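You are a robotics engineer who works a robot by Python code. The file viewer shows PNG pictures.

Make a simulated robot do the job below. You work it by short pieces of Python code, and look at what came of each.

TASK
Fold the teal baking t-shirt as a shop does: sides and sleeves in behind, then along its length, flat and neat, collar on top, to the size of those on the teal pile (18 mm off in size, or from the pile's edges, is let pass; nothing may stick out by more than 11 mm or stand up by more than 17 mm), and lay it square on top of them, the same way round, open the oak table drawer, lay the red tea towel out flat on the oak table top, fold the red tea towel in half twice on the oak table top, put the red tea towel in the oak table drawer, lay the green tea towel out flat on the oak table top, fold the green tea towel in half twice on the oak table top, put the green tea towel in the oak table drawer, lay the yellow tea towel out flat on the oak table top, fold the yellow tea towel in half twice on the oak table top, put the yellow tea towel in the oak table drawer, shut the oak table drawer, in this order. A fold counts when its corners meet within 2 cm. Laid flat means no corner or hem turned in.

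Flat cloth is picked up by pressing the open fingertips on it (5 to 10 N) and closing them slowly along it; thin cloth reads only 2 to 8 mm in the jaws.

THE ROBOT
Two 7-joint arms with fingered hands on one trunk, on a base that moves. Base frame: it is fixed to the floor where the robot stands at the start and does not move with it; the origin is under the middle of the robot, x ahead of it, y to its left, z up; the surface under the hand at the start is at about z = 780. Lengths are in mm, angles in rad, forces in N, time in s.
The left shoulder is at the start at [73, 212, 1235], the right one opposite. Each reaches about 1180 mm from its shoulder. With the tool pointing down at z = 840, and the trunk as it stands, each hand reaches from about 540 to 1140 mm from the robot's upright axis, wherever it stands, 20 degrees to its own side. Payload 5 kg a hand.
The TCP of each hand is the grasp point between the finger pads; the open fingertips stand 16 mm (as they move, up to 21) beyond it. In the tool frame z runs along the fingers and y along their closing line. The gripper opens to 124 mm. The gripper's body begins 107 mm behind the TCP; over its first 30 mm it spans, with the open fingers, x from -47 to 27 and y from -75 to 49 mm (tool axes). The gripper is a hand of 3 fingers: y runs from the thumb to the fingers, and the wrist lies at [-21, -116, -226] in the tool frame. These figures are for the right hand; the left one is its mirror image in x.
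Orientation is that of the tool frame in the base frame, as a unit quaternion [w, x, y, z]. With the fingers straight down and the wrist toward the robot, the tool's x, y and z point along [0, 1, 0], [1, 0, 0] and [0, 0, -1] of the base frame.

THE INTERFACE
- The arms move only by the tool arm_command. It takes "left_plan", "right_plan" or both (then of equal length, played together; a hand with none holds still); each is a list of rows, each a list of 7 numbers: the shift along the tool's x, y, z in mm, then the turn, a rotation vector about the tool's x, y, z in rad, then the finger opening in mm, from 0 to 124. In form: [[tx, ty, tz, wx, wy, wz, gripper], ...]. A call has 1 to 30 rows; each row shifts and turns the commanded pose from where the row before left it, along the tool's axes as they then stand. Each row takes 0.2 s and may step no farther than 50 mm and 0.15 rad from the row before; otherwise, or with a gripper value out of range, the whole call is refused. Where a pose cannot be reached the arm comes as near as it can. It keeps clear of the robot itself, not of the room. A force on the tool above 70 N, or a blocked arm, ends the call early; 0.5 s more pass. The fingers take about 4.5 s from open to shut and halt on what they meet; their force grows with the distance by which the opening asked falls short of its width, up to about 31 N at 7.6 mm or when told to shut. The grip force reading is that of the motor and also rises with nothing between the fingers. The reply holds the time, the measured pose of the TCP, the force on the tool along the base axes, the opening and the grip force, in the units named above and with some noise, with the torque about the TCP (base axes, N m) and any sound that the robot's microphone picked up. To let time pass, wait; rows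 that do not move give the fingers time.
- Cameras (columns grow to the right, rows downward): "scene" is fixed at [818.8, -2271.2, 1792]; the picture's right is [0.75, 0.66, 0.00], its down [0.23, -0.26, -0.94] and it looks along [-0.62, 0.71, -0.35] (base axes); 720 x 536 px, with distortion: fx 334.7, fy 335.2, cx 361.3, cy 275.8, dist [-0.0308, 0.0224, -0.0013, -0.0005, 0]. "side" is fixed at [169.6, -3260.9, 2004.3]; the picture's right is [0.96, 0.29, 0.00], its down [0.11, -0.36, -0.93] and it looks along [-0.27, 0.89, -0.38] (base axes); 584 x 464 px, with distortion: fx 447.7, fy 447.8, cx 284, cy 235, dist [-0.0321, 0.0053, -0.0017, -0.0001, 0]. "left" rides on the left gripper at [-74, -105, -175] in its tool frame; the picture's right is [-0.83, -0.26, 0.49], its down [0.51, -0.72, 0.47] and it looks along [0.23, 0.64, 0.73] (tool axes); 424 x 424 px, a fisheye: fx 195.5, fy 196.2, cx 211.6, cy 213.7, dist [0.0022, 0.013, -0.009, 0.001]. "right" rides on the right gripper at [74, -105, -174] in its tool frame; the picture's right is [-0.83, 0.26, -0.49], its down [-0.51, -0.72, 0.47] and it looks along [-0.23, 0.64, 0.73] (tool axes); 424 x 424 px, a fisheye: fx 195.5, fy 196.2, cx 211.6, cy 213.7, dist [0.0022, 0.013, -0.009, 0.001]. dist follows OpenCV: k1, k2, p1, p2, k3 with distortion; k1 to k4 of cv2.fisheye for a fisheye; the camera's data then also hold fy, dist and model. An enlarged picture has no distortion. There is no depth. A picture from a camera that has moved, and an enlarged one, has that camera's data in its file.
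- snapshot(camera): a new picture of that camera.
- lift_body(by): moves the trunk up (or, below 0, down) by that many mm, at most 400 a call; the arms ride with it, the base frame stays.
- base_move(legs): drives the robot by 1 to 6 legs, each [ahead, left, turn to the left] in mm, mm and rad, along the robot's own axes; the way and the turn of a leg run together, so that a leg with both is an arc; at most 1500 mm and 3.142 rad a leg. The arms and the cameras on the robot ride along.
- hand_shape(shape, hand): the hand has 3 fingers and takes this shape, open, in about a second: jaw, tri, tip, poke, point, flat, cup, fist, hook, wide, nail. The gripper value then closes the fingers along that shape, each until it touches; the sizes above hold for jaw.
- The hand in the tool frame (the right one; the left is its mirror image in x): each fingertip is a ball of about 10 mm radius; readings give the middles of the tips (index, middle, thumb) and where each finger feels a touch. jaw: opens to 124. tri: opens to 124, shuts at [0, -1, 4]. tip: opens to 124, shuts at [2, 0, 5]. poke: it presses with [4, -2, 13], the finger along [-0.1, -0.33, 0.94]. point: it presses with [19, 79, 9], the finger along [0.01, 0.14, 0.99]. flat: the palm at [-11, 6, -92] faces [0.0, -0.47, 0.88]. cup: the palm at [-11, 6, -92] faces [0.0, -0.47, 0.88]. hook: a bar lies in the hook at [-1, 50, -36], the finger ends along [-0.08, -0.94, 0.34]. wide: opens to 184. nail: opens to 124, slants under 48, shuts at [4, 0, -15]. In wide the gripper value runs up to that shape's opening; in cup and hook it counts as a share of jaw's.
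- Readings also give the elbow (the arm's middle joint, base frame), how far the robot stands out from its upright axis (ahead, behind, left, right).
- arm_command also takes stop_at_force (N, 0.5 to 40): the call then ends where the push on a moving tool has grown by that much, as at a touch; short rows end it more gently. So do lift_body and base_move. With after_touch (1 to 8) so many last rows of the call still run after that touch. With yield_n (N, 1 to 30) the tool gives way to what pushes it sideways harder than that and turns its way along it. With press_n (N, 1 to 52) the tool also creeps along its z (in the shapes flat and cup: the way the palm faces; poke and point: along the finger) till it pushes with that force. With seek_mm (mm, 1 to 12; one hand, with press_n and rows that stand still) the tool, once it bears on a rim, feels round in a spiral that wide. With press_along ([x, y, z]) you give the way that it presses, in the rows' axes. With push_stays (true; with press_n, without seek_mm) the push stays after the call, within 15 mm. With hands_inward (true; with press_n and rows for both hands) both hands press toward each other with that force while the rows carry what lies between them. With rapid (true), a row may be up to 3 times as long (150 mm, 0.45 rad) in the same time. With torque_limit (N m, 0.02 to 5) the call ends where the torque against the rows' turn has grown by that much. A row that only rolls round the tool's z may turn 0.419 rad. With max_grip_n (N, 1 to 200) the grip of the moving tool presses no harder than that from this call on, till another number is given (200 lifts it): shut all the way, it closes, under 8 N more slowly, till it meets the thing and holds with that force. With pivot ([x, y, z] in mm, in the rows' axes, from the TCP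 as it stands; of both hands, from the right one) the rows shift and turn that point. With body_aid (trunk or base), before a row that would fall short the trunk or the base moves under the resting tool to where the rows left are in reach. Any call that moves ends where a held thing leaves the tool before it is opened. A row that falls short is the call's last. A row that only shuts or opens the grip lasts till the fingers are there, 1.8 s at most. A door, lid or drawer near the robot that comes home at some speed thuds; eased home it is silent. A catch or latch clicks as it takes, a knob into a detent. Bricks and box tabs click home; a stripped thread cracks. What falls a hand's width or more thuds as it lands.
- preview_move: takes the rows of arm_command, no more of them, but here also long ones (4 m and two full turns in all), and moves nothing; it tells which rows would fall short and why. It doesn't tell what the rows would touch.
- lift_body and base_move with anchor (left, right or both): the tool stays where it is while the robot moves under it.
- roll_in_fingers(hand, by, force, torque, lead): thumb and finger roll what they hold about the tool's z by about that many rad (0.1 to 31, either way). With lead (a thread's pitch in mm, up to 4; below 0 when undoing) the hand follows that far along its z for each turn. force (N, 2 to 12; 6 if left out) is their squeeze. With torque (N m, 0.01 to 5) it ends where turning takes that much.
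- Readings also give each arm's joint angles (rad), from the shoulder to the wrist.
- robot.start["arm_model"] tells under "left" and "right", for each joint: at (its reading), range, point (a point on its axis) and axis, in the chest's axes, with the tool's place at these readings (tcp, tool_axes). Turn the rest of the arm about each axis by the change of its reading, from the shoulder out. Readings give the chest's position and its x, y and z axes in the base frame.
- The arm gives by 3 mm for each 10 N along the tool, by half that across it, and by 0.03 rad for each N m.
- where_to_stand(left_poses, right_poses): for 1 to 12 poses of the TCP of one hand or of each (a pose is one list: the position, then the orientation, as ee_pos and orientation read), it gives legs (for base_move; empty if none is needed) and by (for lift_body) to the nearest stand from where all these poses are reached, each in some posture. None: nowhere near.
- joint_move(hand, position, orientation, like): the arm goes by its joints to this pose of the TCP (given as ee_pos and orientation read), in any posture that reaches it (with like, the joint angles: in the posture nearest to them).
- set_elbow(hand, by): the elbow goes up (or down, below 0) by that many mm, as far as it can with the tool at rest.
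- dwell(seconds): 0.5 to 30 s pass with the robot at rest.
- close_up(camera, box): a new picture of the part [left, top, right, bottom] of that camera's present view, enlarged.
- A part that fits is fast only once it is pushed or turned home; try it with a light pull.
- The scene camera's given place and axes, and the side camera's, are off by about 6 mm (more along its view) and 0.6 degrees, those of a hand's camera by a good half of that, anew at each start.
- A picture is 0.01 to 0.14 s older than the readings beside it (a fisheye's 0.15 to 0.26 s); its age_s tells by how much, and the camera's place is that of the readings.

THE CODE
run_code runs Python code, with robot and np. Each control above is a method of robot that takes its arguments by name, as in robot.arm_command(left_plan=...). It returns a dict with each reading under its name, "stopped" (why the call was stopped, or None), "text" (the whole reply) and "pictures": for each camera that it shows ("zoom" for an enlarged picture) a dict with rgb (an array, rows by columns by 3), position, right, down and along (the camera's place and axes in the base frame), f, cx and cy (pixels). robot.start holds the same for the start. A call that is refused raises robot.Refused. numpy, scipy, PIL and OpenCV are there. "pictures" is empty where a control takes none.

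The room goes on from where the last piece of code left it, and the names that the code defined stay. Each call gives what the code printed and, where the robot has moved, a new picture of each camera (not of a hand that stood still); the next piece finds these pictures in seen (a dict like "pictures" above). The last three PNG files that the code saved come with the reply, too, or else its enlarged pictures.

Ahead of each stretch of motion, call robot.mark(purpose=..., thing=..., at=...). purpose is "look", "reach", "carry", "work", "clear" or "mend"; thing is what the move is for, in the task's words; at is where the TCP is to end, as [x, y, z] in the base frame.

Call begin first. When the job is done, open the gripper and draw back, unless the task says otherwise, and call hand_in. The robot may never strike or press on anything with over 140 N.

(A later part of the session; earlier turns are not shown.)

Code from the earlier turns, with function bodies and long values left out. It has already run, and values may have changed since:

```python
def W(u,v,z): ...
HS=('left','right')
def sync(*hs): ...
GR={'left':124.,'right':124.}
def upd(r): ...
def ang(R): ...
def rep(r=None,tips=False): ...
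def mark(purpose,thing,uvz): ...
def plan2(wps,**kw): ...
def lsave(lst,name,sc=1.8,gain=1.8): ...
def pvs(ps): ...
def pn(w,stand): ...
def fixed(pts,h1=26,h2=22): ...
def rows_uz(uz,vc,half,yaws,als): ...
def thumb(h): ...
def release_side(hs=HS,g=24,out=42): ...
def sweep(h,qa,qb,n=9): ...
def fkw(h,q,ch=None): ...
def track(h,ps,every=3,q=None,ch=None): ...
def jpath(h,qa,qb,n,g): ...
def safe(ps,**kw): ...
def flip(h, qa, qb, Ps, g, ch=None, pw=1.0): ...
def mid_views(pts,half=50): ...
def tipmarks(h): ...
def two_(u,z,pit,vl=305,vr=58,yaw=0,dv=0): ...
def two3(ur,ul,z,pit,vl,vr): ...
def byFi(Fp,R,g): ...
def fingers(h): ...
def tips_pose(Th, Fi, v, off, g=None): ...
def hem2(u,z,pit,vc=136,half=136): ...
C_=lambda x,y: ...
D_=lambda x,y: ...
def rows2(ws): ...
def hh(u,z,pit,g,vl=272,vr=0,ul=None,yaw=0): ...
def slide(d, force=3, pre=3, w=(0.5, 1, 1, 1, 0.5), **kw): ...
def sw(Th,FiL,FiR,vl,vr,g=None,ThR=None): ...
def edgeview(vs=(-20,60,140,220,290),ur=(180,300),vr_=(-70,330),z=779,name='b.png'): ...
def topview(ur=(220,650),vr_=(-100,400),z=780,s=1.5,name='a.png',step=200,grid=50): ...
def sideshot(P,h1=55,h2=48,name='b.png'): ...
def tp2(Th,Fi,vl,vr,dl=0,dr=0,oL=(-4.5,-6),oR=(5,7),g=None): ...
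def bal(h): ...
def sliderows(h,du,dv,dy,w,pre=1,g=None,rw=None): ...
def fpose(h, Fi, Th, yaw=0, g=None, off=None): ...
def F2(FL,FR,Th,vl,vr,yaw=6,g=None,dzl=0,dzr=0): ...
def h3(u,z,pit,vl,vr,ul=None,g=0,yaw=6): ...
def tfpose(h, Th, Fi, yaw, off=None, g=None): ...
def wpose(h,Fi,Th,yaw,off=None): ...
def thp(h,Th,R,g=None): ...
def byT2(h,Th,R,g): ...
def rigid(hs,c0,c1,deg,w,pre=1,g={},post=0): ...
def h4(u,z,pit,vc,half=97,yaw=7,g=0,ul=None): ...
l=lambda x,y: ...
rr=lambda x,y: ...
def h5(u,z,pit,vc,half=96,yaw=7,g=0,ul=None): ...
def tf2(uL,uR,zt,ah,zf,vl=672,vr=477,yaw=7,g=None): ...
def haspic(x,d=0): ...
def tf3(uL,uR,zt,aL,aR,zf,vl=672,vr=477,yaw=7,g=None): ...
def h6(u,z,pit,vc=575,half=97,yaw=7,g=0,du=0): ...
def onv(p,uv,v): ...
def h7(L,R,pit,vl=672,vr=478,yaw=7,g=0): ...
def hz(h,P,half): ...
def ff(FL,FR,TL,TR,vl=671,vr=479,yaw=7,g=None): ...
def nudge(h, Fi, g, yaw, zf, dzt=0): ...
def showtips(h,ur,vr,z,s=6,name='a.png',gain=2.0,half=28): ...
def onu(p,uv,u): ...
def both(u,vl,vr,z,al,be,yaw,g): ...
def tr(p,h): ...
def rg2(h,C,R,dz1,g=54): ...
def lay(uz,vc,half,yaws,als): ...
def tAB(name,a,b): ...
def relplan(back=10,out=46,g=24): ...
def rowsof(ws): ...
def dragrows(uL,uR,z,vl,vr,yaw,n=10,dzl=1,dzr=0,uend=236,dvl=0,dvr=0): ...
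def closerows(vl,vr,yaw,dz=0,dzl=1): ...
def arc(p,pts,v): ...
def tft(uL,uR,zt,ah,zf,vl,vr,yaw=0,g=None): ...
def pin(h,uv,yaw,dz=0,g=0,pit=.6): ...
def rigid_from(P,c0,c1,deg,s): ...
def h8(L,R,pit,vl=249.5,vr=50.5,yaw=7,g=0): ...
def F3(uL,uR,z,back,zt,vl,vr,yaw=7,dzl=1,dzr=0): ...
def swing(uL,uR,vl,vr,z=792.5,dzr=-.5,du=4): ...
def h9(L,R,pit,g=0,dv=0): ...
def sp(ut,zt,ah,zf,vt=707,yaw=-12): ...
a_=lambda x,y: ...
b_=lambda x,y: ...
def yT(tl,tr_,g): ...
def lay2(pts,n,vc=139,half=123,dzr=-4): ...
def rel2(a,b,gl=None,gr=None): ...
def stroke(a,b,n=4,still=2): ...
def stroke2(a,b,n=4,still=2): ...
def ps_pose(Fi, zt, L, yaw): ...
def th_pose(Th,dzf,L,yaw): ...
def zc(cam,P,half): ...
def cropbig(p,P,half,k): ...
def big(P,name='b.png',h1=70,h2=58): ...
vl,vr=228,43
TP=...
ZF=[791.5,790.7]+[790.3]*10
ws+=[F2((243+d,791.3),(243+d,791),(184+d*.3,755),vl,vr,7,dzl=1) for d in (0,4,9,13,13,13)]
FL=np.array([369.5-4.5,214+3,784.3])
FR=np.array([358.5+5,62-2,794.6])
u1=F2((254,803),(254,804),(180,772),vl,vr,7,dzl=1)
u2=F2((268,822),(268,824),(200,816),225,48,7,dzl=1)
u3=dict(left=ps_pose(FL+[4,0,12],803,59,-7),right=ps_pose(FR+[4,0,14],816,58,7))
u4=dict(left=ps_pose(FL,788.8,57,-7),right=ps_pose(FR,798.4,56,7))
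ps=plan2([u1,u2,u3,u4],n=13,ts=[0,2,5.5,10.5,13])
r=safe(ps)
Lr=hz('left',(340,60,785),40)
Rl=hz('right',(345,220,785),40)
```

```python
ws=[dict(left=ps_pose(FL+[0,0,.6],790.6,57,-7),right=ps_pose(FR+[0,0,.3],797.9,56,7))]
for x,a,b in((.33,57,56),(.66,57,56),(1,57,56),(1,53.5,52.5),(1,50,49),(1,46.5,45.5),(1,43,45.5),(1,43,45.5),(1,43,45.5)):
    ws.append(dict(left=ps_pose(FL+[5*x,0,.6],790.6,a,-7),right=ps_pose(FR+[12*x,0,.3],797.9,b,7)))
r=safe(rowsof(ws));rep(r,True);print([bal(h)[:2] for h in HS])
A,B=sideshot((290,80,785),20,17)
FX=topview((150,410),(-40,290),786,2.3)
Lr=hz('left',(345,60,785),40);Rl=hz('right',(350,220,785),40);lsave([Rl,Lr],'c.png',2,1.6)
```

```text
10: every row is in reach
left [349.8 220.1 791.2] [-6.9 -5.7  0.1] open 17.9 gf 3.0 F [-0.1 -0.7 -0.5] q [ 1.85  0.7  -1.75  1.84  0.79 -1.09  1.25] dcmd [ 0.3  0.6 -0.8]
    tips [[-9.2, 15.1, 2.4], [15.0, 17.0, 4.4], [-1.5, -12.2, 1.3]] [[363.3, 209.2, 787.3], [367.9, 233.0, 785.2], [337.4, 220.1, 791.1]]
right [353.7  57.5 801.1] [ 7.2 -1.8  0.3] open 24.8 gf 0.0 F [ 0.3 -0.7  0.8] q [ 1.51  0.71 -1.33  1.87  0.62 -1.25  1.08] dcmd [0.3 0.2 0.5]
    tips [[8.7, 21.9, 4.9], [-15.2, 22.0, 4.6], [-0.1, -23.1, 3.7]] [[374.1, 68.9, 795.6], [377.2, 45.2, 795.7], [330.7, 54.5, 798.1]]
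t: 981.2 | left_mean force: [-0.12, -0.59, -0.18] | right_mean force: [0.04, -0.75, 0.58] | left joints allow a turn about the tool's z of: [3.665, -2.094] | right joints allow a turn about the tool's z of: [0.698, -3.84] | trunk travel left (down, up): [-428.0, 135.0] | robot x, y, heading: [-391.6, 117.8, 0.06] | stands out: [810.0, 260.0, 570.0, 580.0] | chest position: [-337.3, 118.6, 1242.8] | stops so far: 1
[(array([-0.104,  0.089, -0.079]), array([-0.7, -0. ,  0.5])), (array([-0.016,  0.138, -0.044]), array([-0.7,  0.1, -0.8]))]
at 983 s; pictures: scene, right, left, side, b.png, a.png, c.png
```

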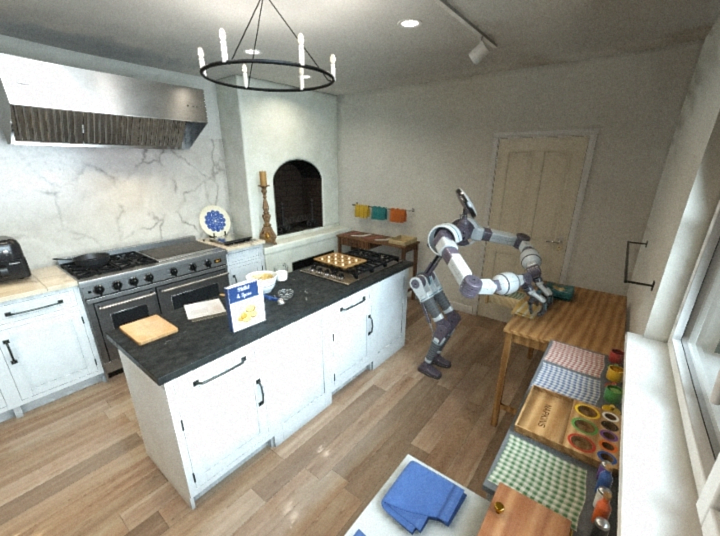

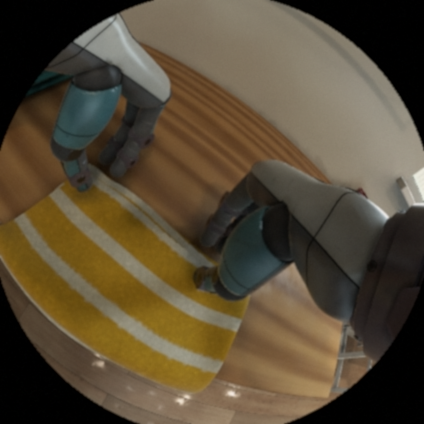

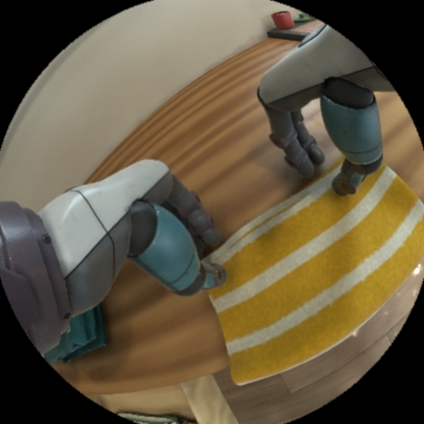

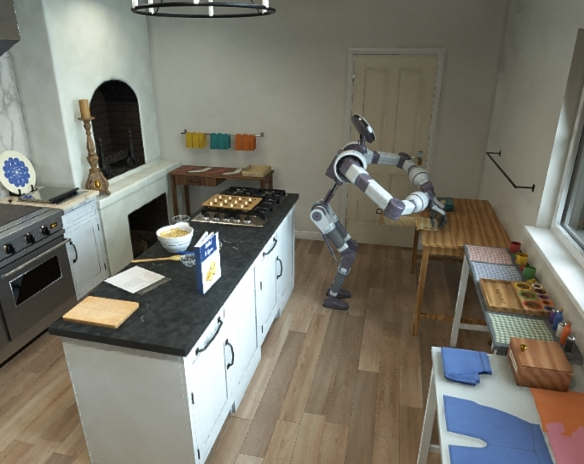

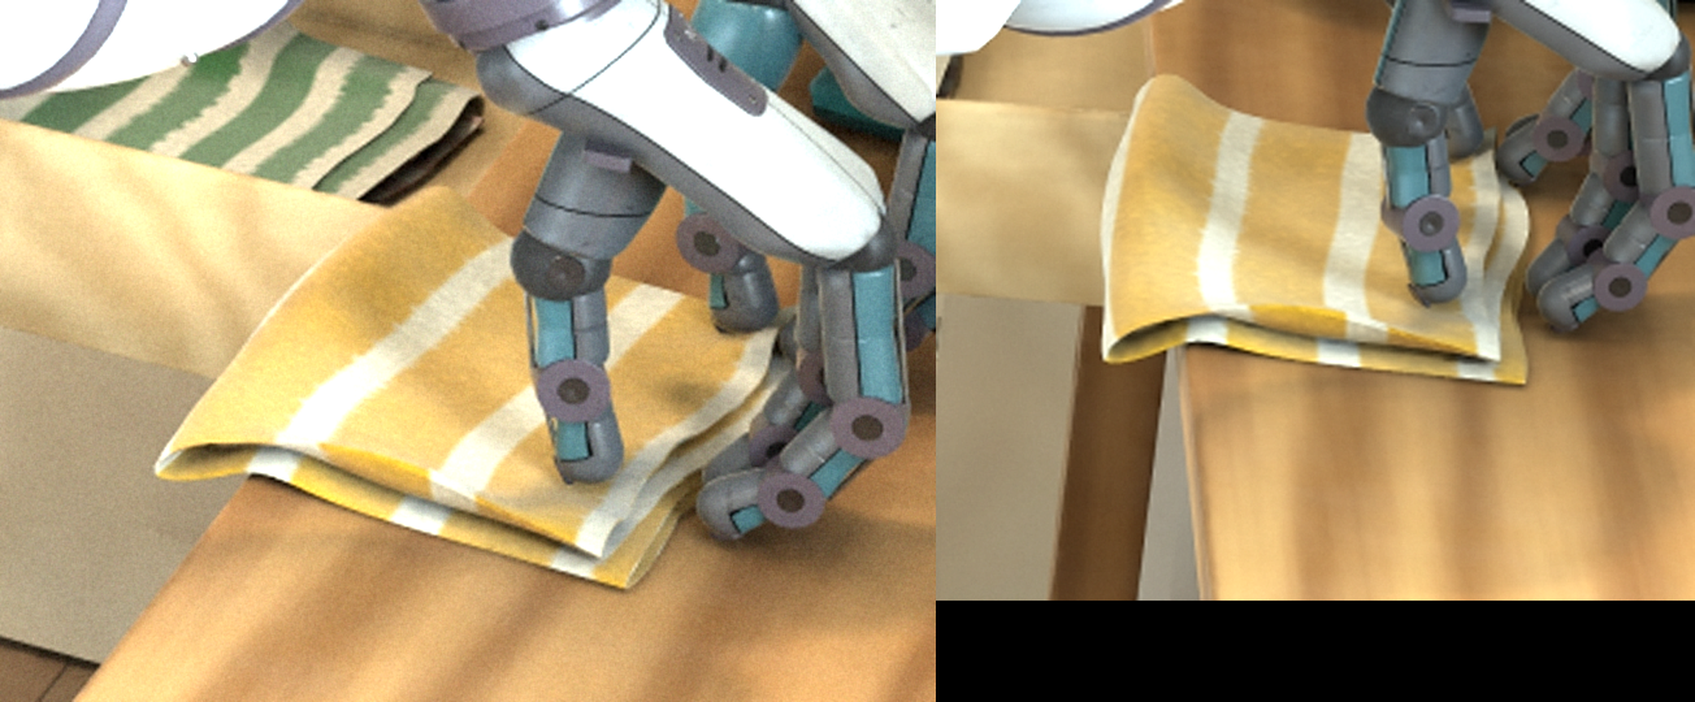

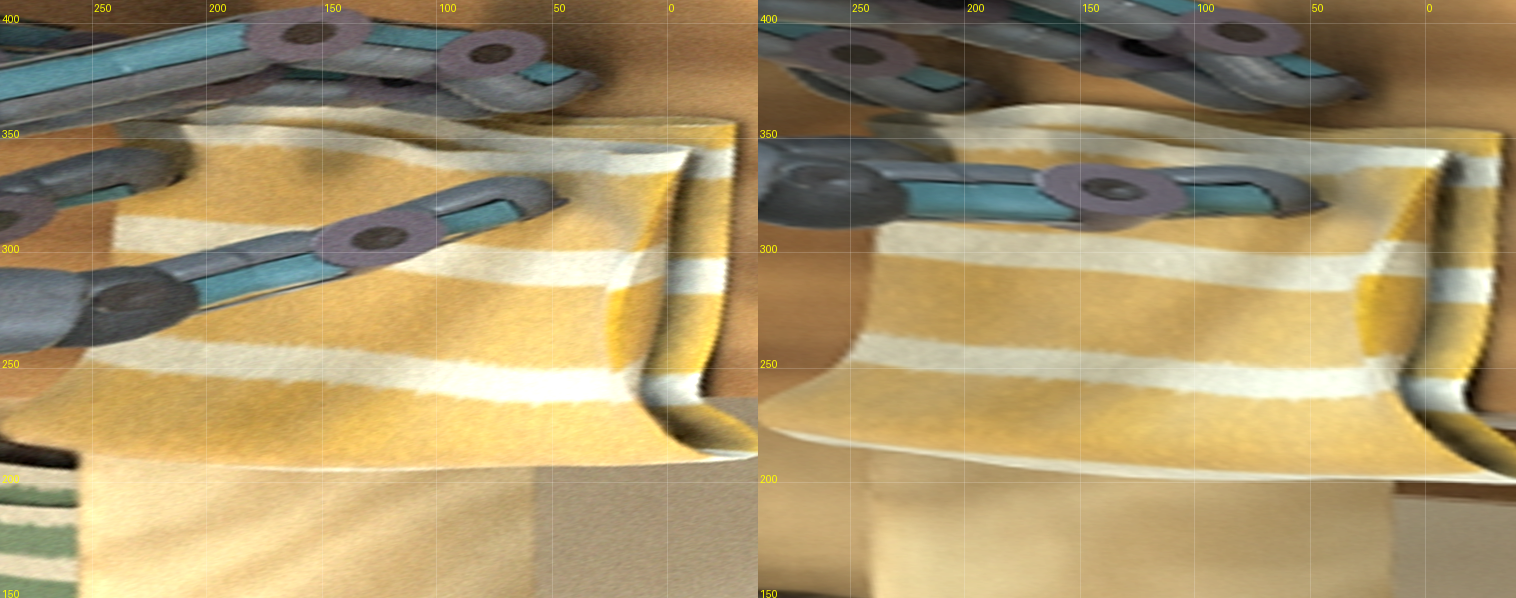

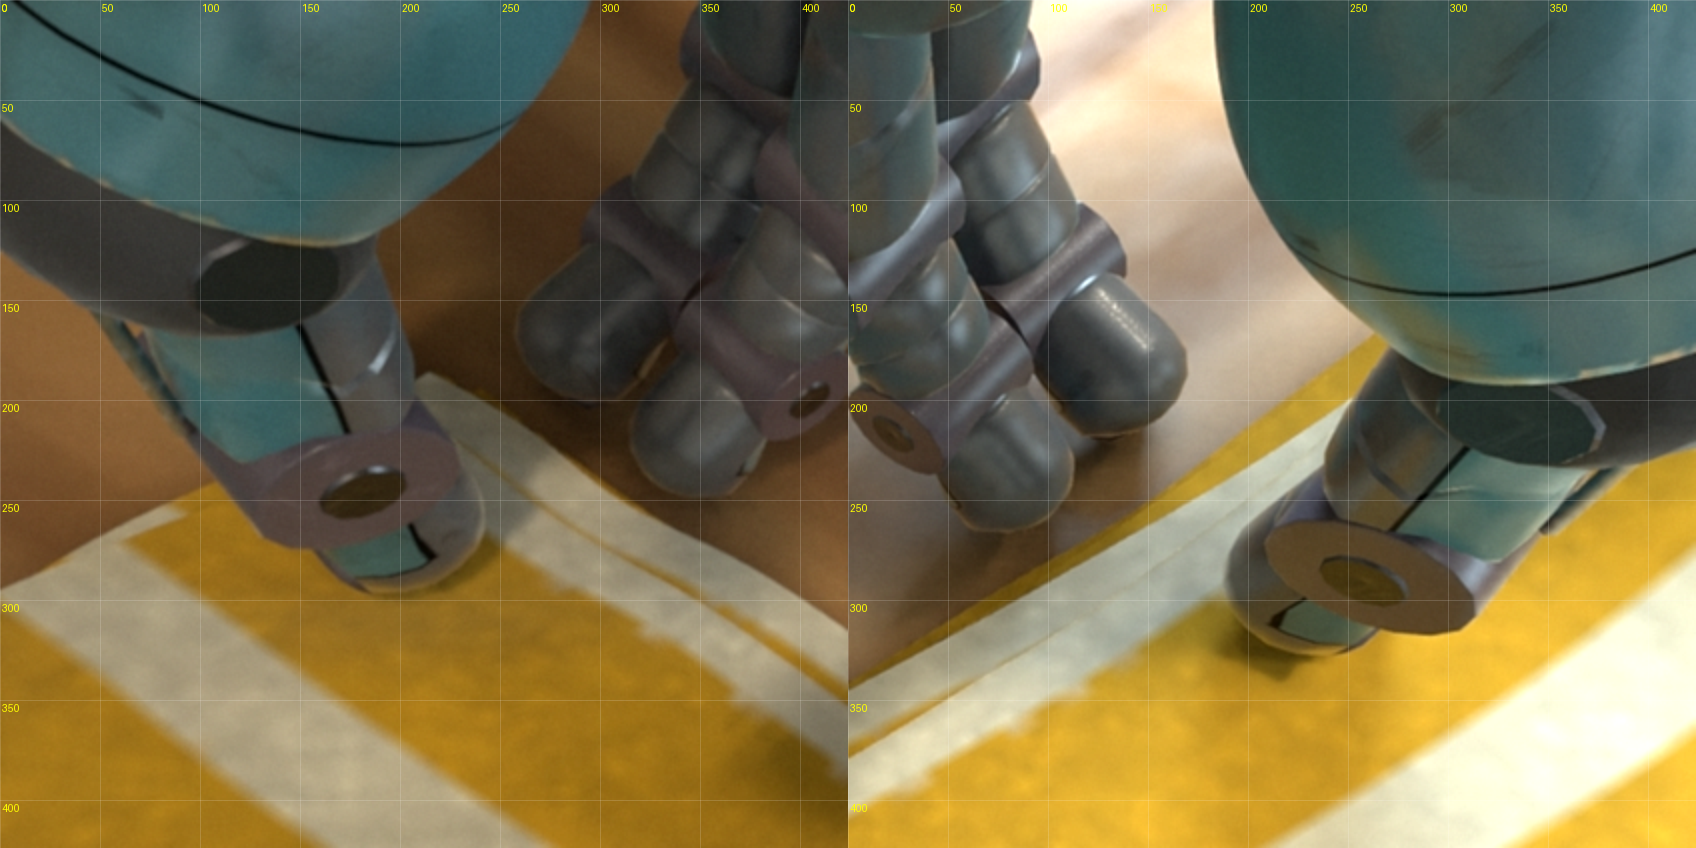

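```python
ws=[ps_pose(FR+[12,0,.3],797.8,b,7) for b in (42,38.5,38.5,38.5)]
r=safe({'right':[(W(*p),R,g) for p,R,g in ws]});rep(r,True)
A,B=sideshot((290,80,785),20,17)
FX=topview((150,410),(-40,290),786,2.3)
```

```text
4: every row is in reach
STOPPED stopped in row 1 (left hand): the held thing left the tool; the commanded pose is now the measured one
left [349.4 220.2 791.6] [-6.9 -5.8  0.1] open 21.1 gf 0.0 F [-0.6 -0.6  0.1] q [ 1.85  0.7  -1.75  1.84  0.79 -1.09  1.25] dcmd [-0.1  0.7 -0.4]
    tips [[-9.0, 21.4, 5.0], [16.5, 20.6, 4.9], [0.3, -23.6, 4.5]] [[368.9, 208.8, 784.4], [371.2, 234.2, 784.7], [325.7, 223.4, 789.5]]
right [354.4  57.5 800.8] [ 7.2 -1.9  0.3] open 23.0 gf 0.0 F [-1.  -0.7  1.8] q [ 1.51  0.71 -1.32  1.87  0.63 -1.24  1.07] dcmd [0. 0. 0.]
    tips [[7.7, 20.6, 5.4], [-14.8, 21.3, 4.4], [0.5, -21.9, 4.5]] [[373.6, 67.7, 794.8], [377.2, 45.5, 795.6], [332.4, 55.2, 797.0]]
t: 983.9 | right joints allow a turn about the tool's z of: [0.698, -3.84] | trunk travel left (down, up): [-428.0, 135.0] | robot x, y, heading: [-391.7, 117.8, 0.06] | stands out: [820.0, 260.0, 570.0, 580.0] | chest position: [-337.7, 118.6, 1242.8] | stops so far: 1 | stopped in row 1 (left hand): the held thing left the tool; the commanded pose is now the measured one
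at 985 s; pictures: scene, right, side, b.png, a.png
```

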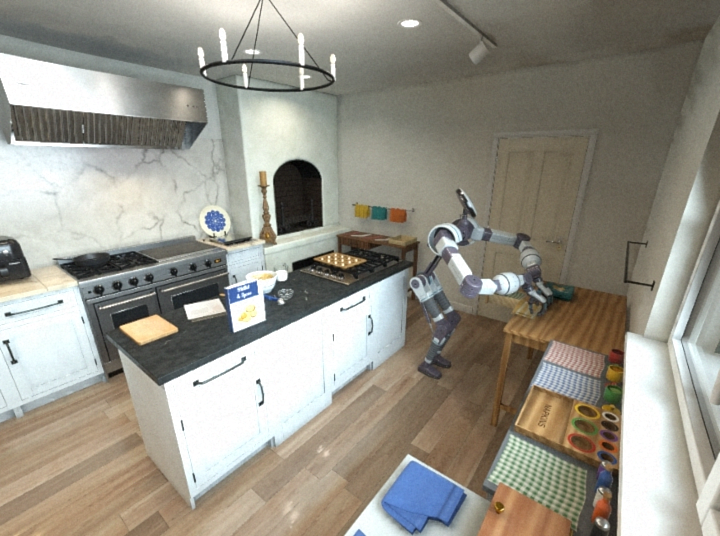

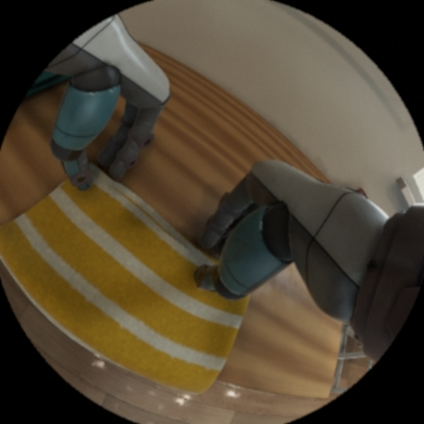

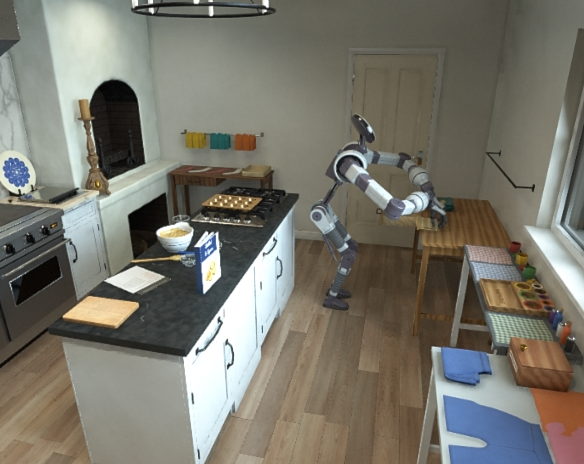

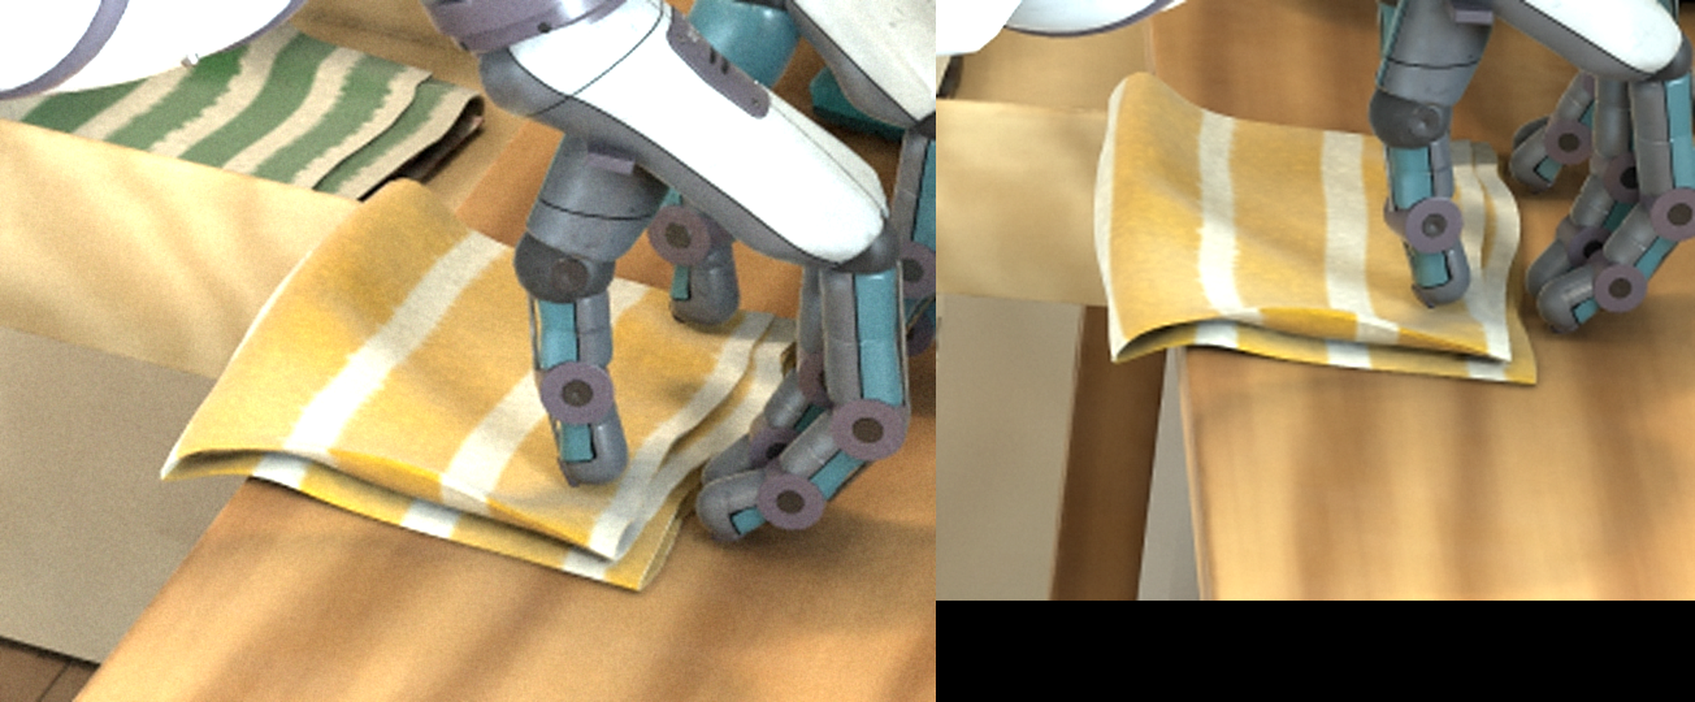

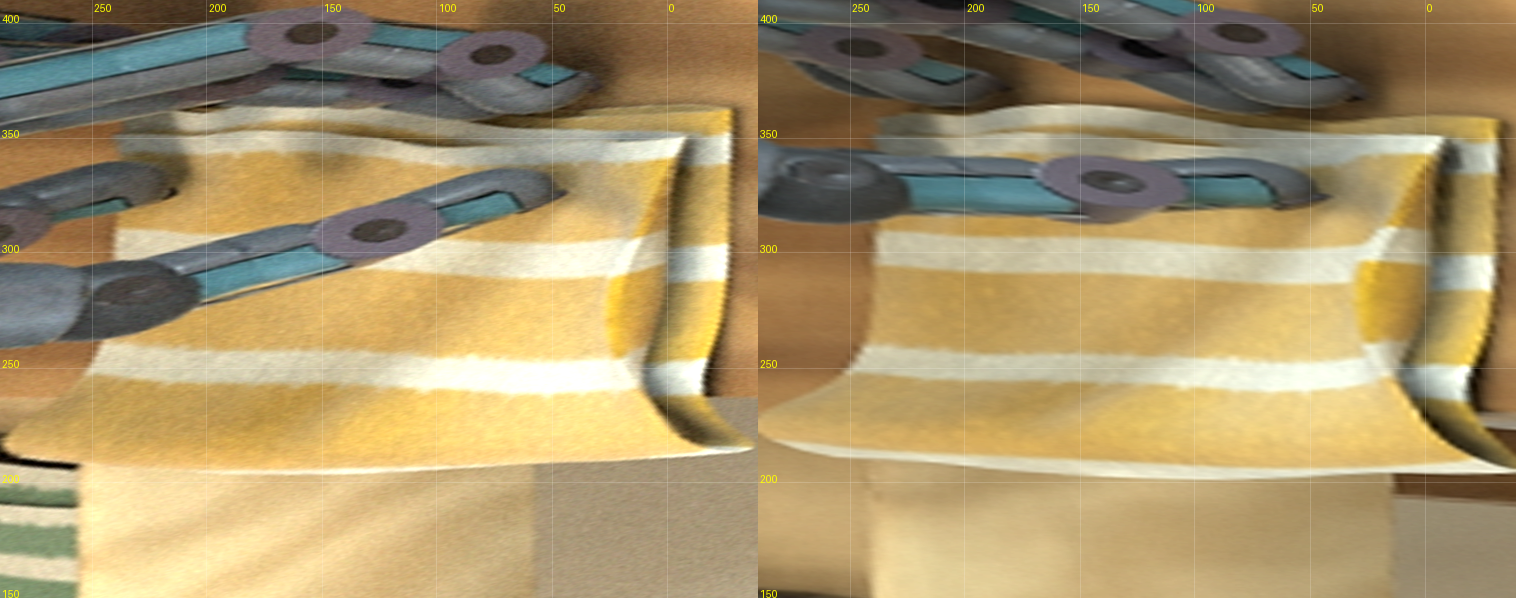

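```python
sync();print(GR)
ws=[dict(left=ps_pose((370-2*x,218,784.6),790.0,a,-7),right=ps_pose((375.5-2*x,60,795.0),797.8,b,7)) for x,a,b in((.5,40,39.5),(1,36.5,36),(1,36.5,36),(1,36.5,36))]
r=safe(rowsof(ws));rep(r,True)
A,B=sideshot((290,80,785),20,17)
FX=topview((150,410),(-40,290),786,2.3)
```

```text
{'left': 22.5, 'right': 18.0}
4: every row is in reach
left [350.7 219.7 792. ] [-6.9 -6.1 -0.3] open 15.4 gf 0.0 F [-0.  -0.7  0. ] q [ 1.85  0.7  -1.75  1.83  0.81 -1.09  1.25] dcmd [-0.  -0.4  0.5]
    tips [[-9.3, 18.1, 5.5], [16.2, 17.8, 5.3], [-0.6, -21.2, 4.3]] [[366.9, 208.3, 784.7], [369.7, 233.7, 784.8], [329.3, 221.7, 790.0]]
right [356.3  57.7 800.2] [ 7.2 -2.3  0.1] open 15.0 gf 5.3 F [-0.  -0.6  0.7] q [ 1.52  0.71 -1.32  1.86  0.63 -1.25  1.07] dcmd [ 0.2 -0.2 -0.4]
    tips [[7.5, 12.1, 3.0], [-16.4, 15.1, 4.1], [1.3, -11.2, 1.0]] [[367.2, 66.6, 796.7], [373.1, 43.3, 795.4], [345.0, 57.6, 799.7]]
t: 986.8 | left_mean force: [-0.11, -0.76, -0.18] | right_mean force: [-0.28, -0.73, 0.44] | left joints allow a turn about the tool's z of: [3.665, -2.094] | right joints allow a turn about the tool's z of: [0.698, -3.84] | trunk travel left (down, up): [-428.0, 135.0] | robot x, y, heading: [-391.6, 117.8, 0.06] | stands out: [820.0, 260.0, 570.0, 580.0] | chest position: [-337.5, 118.5, 1242.8] | stops so far: 1
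at 987 s; pictures: scene, right, left, side, b.png, a.png
```

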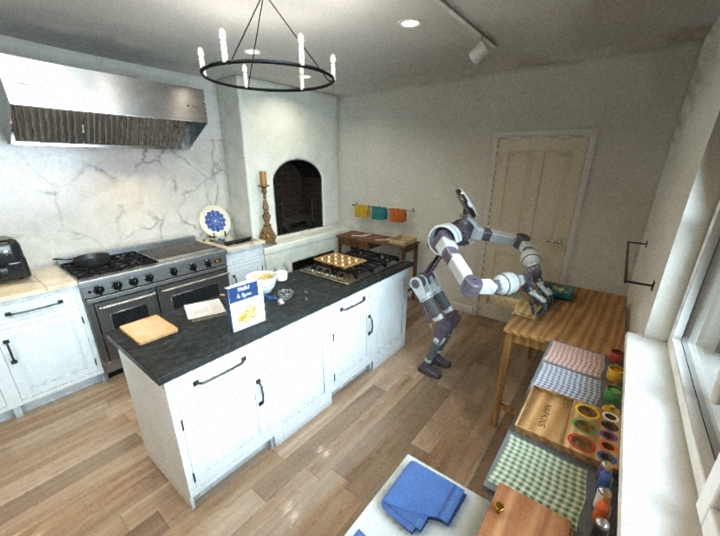

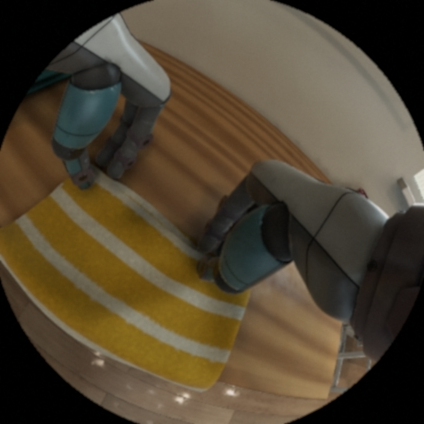

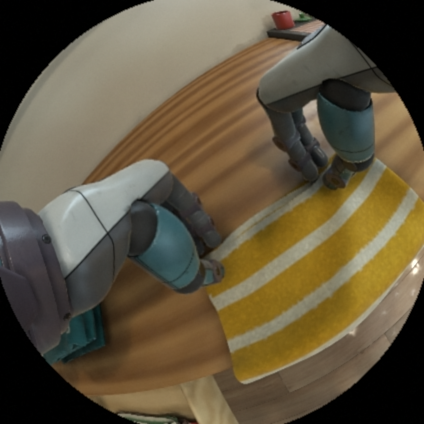

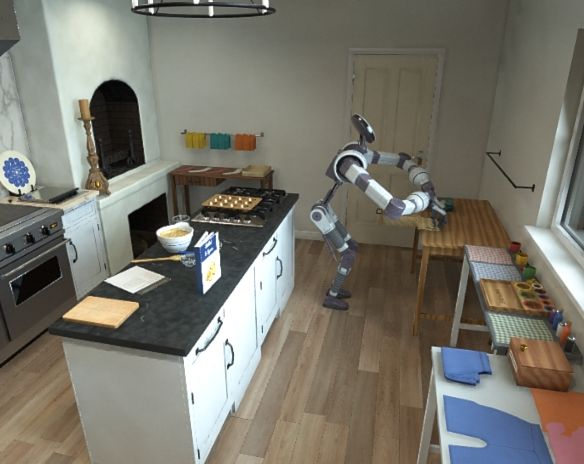

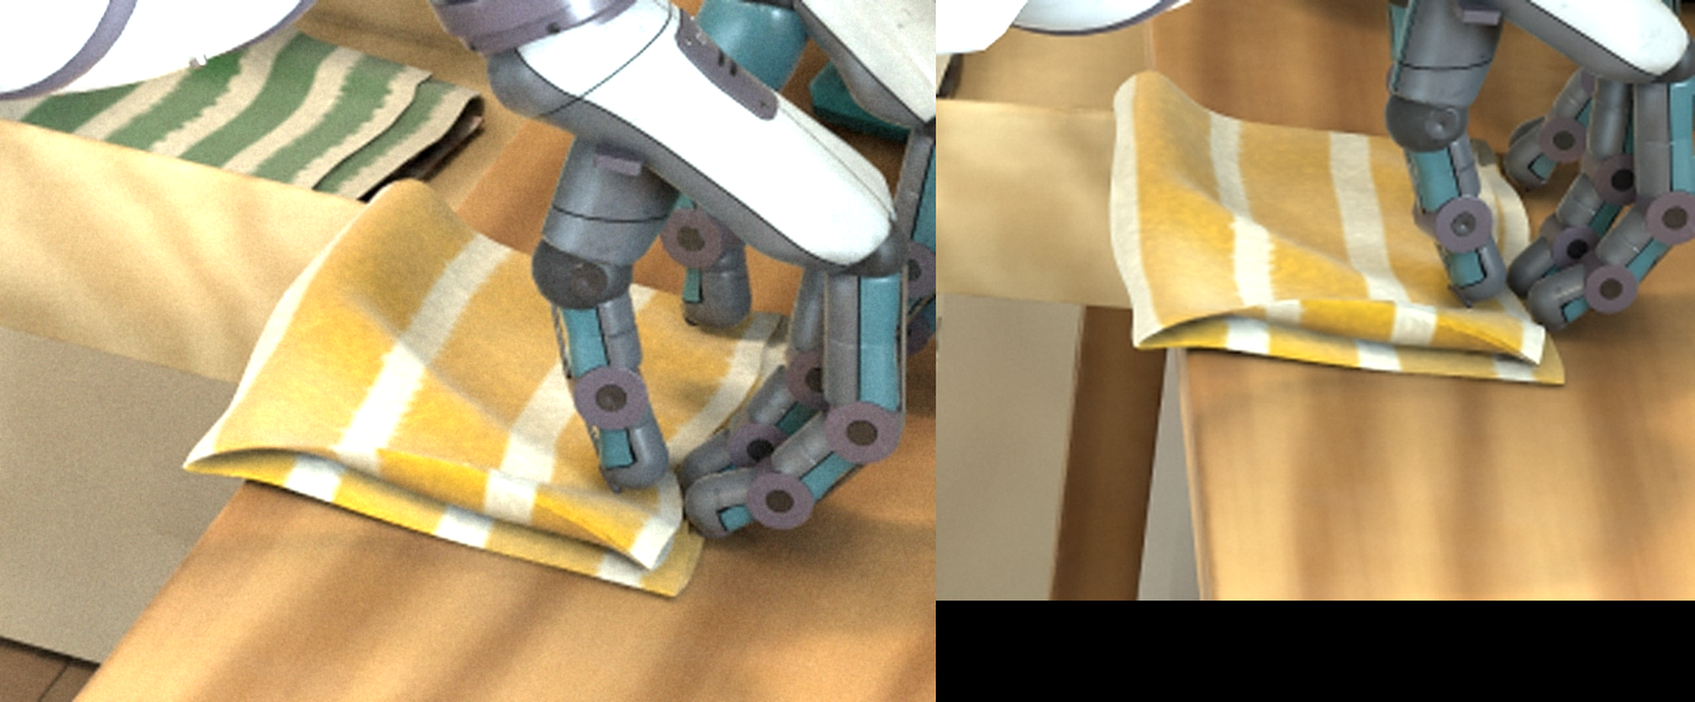

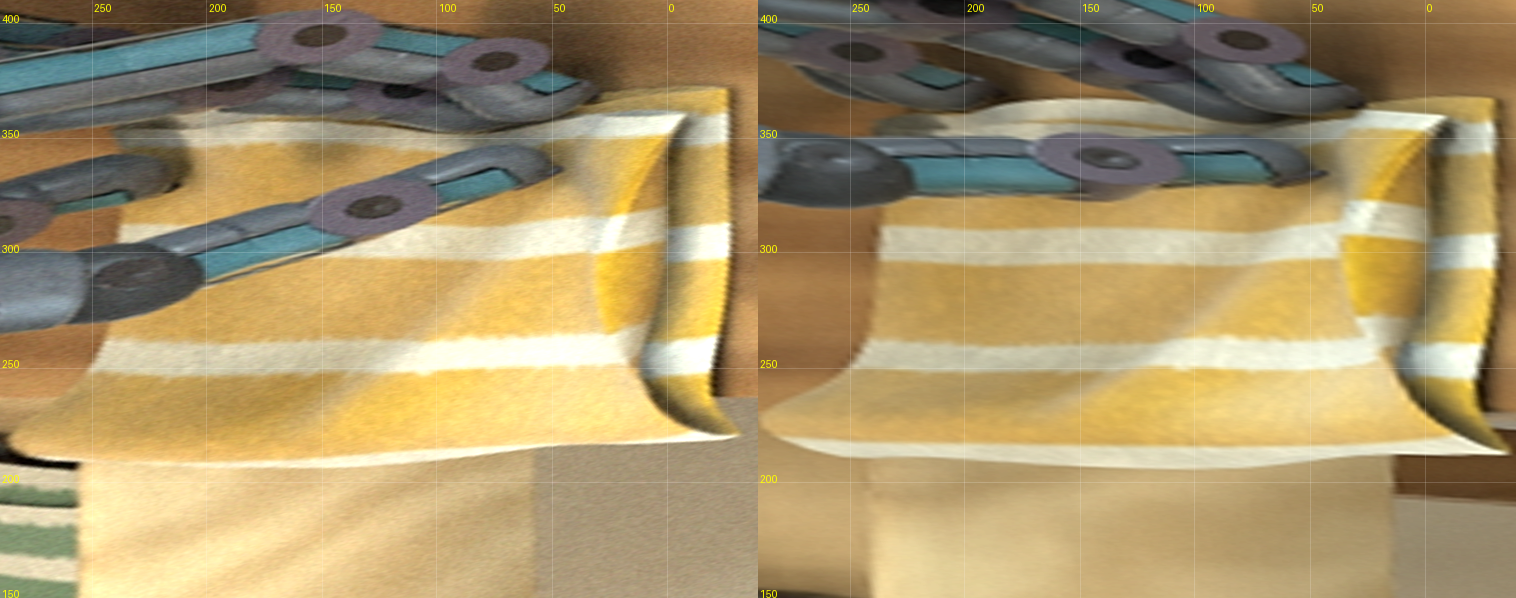

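```python
TLp=np.array([329.5,221.7,790.3]);TRp=np.array([344,57,799.5])
ws=[dict(left=th_pose(TLp+[0,0,1],-3,41,-7),right=th_pose(TRp,-2,40,7)),
    dict(left=th_pose(TLp+[0,0,5],-4,45,-7),right=th_pose(TRp+[0,0,3],-4,45,7)),
    dict(left=th_pose(TLp+[0,0,11],-6,49,-7),right=th_pose(TRp+[-2,-3,9],-9,48,7)),
    dict(left=th_pose(TLp+[-2,0,16],-8,53,-7),right=ps_pose((386,52,795),810,51,7)),
    dict(left=th_pose(TLp+[-4,0,19],-8,56,-7),right=ps_pose((379,50,794.5),811,54,7)),
    dict(left=th_pose(TLp+[-6,0,21],-8,59,-7),right=ps_pose((373,50,794.5),811,57,7)),
    dict(left=th_pose(TLp+[-8,0,22],-8,61,-7),right=ps_pose((370,50,794.5),811,60,7))]
mark('carry','yellow tea towel',ws[-1]['right'][0])
r=safe(rowsof(ws+[ws[-1]]));rep(r,True)
A,B=sideshot((290,80,785),20,17)
FX=topview((150,410),(-40,290),786,2.3)
```

```text
8: every row is in reach
left [352.3 218.4 812.7] [-6.9 -6.  -0. ] open 40.5 gf 0.0 F [-0.3 -0.1 -0.6] q [ 1.87  0.7  -1.73  1.85  0.83 -1.12  1.23] dcmd [0.1 0.4 0.2]
    tips [[-9.3, 29.3, 4.7], [16.0, 29.2, 4.9], [-1.2, -30.5, 3.1]] [[379.6, 205.7, 805.0], [382.5, 230.8, 804.8], [321.7, 220.9, 812.8]]
right [343.3  46.6 807.1] [  7.2 -14.5   0. ] open 38.2 gf 0.0 F [ 0.1 -0.6  0.8] q [ 1.58  0.69 -1.32  1.78  0.88 -1.35  0.96] dcmd [ 0.7 -0.   0.3]
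    tips [[7.4, 28.8, 6.0], [-16.3, 29.5, 5.8], [0.7, -30.1, 3.5]] [[368.6, 57.3, 794.1], [372.2, 33.8, 794.1], [313.4, 43.5, 811.3]]
t: 989.5 | left joints allow a turn about the tool's z of: [3.665, -0.698] | right joints allow a turn about the tool's z of: [2.269, -3.491] | trunk travel left (down, up): [-428.0, 135.0] | robot x, y, heading: [-391.6, 117.8, 0.06] | stands out: [820.0, 260.0, 570.0, 570.0] | chest position: [-336.9, 118.8, 1241.7] | stops so far: 1
at 989 s; pictures: scene, right, left, side, b.png, a.png
```

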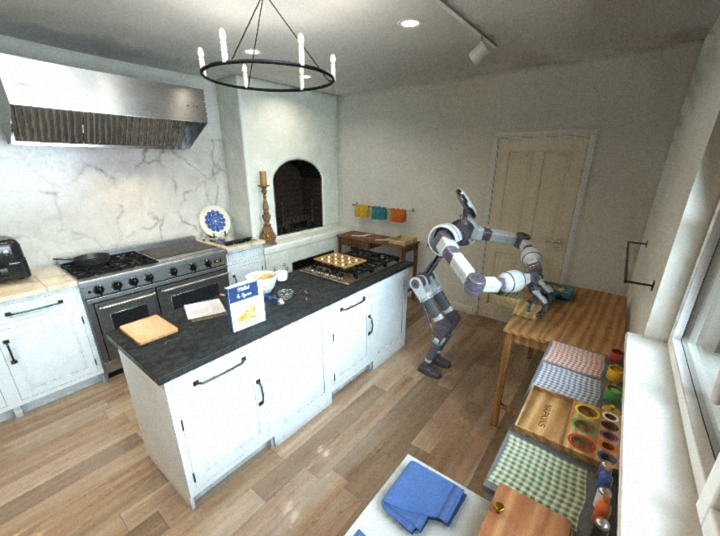

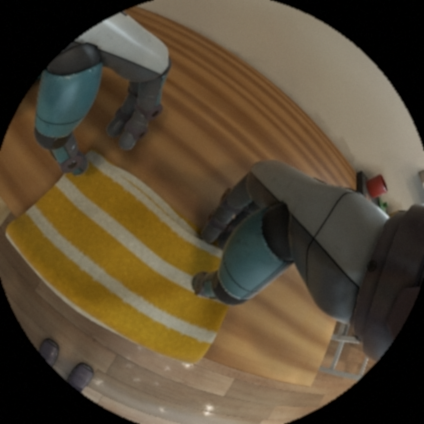

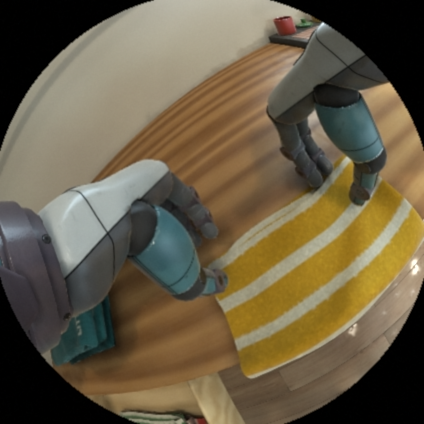

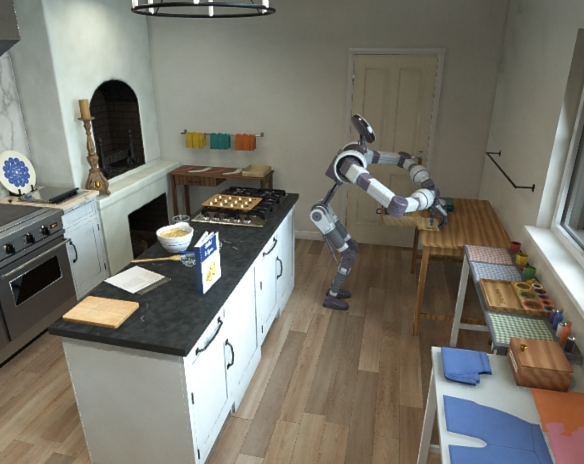

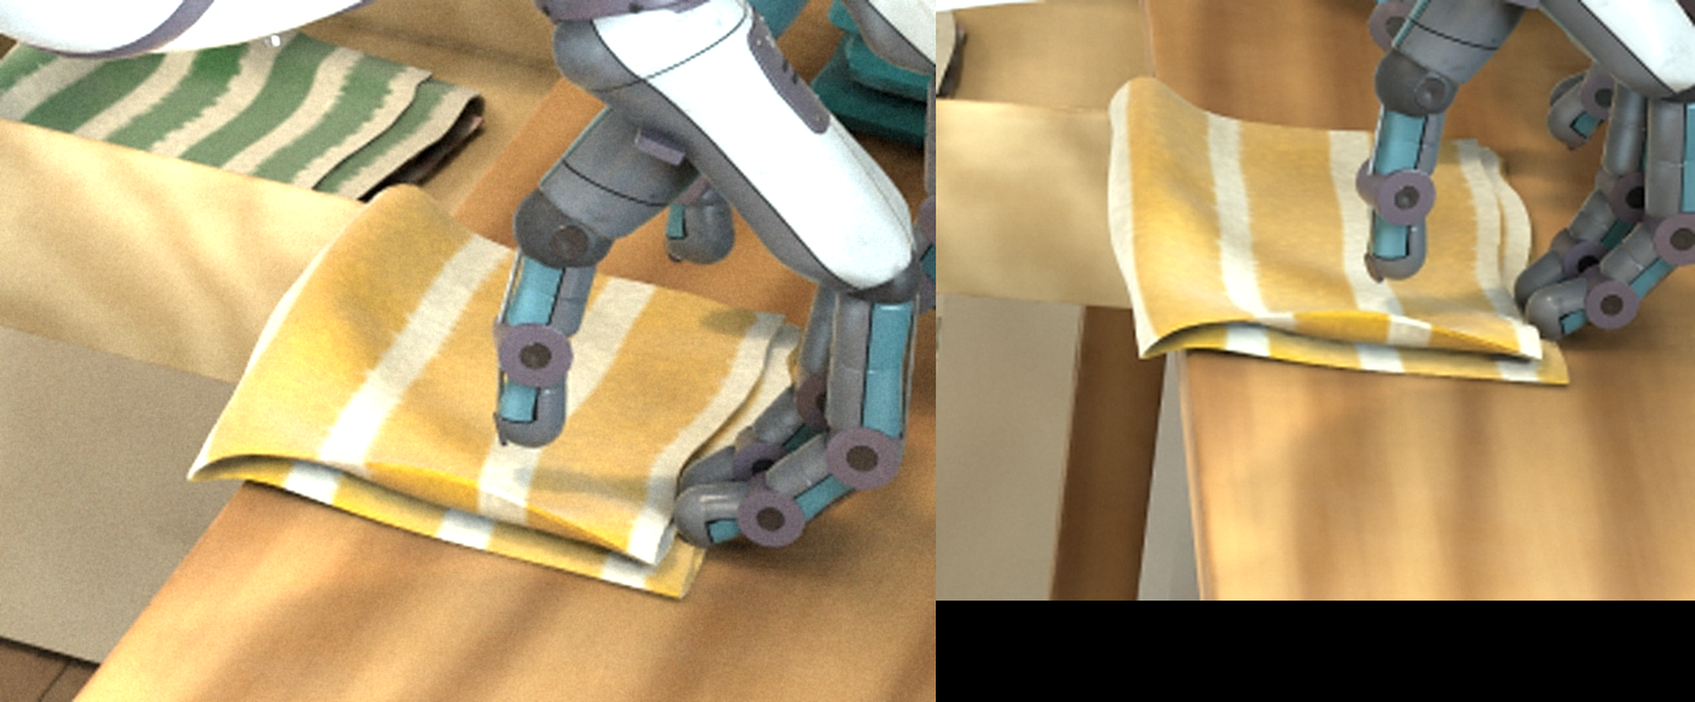

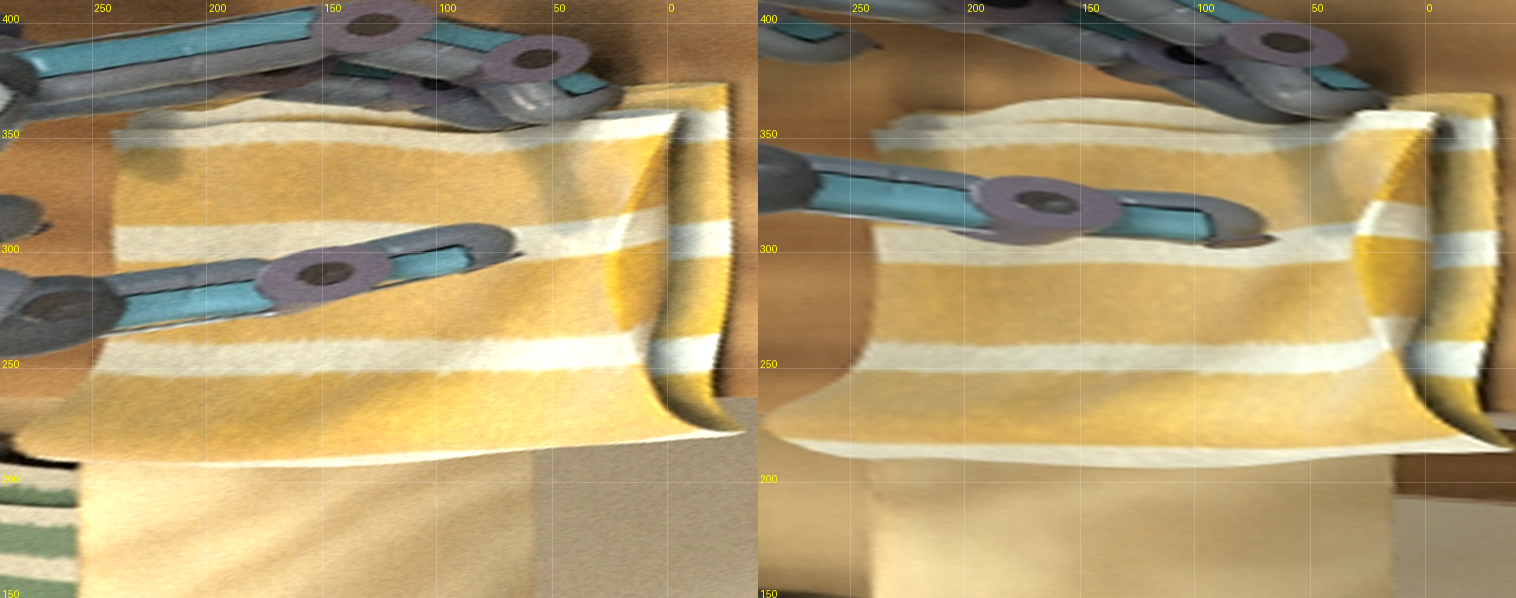

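```python
keep=th_pose(TLp+[-8,0,22],-8,61,-7)
ws=[dict(left=keep,right=ps_pose((370-d,50,794.5),811,60,7)) for d in (4,9,13,13)]
r=safe(rowsof(ws))
FX=topview((150,410),(-40,290),786,2.3,'c.png')
vl,vr=219,36
u1=dict(left=ps_pose((372,217,812),818,61,-7),right=ps_pose((359,49,809),826,60,7))
u2=F2((290,826),(290,828),(226,822),218,42,7,dzl=1)
u3=F2((244,820),(244,820),(178,790),vl,vr,7,dzl=1)
u4=F2((236,811),(236,810),(184,757),vl,vr,7,dzl=1)
ps=plan2([u1,u2,u3,u4],n=13,ts=[0,1.5,6,9.5,13])
mark('reach','yellow tea towel',u4['right'][0])
r=safe(ps);rep(r,True)
A,B=sideshot((260,60,785),20,17)
Lr=hz('left',(215,38,780),45);Rl=hz('right',(215,222,780),45);lsave([Rl,Lr],'a.png',2,1.6)
```

```text
4: every row is in reach
13: every row is in reach
left [203.1 225.8 784.8] [-7.  46.2 -0.2] open 54.7 gf 0.0 F [-0.2 -0.6 -0.2] q [ 1.44  0.85 -1.95  2.22 -0.79 -1.46  1.89] dcmd [0.6 0.2 0.4]
    tips [[-8.7, 36.8, 5.0], [15.9, 36.8, 4.7], [1.2, -38.3, 3.4]] [[230.9, 213.6, 807.9], [233.8, 238.1, 808.0], [179.4, 229.9, 754.8]]
right [212.4  30.9 791. ] [ 7.1 45.4  0.1] open 53.8 gf 0.1 F [-0.  -0.6  0.4] q [ 1.06  0.93 -1.47  2.24 -0.82 -1.22  1.71] dcmd [ 0.3  0.5 -0.5]
    tips [[7.9, 37.4, 5.1], [-16.0, 36.4, 4.6], [-0.1, -37.7, 3.5]] [[241.1, 42.5, 814.1], [243.0, 18.6, 813.7], [188.6, 27.9, 761.7]]
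t: 993.5 | left joints allow a turn about the tool's z of: [5.236, -2.967] | right joints allow a turn about the tool's z of: [2.967, -2.094] | trunk travel left (down, up): [-428.0, 135.0] | robot x, y, heading: [-391.6, 117.8, 0.06] | stands out: [640.0, 260.0, 630.0, 650.0] | chest position: [-337.3, 118.6, 1242.5] | stops so far: 1
at 994 s; pictures: scene, right, left, side, c.png, b.png, a.png
```

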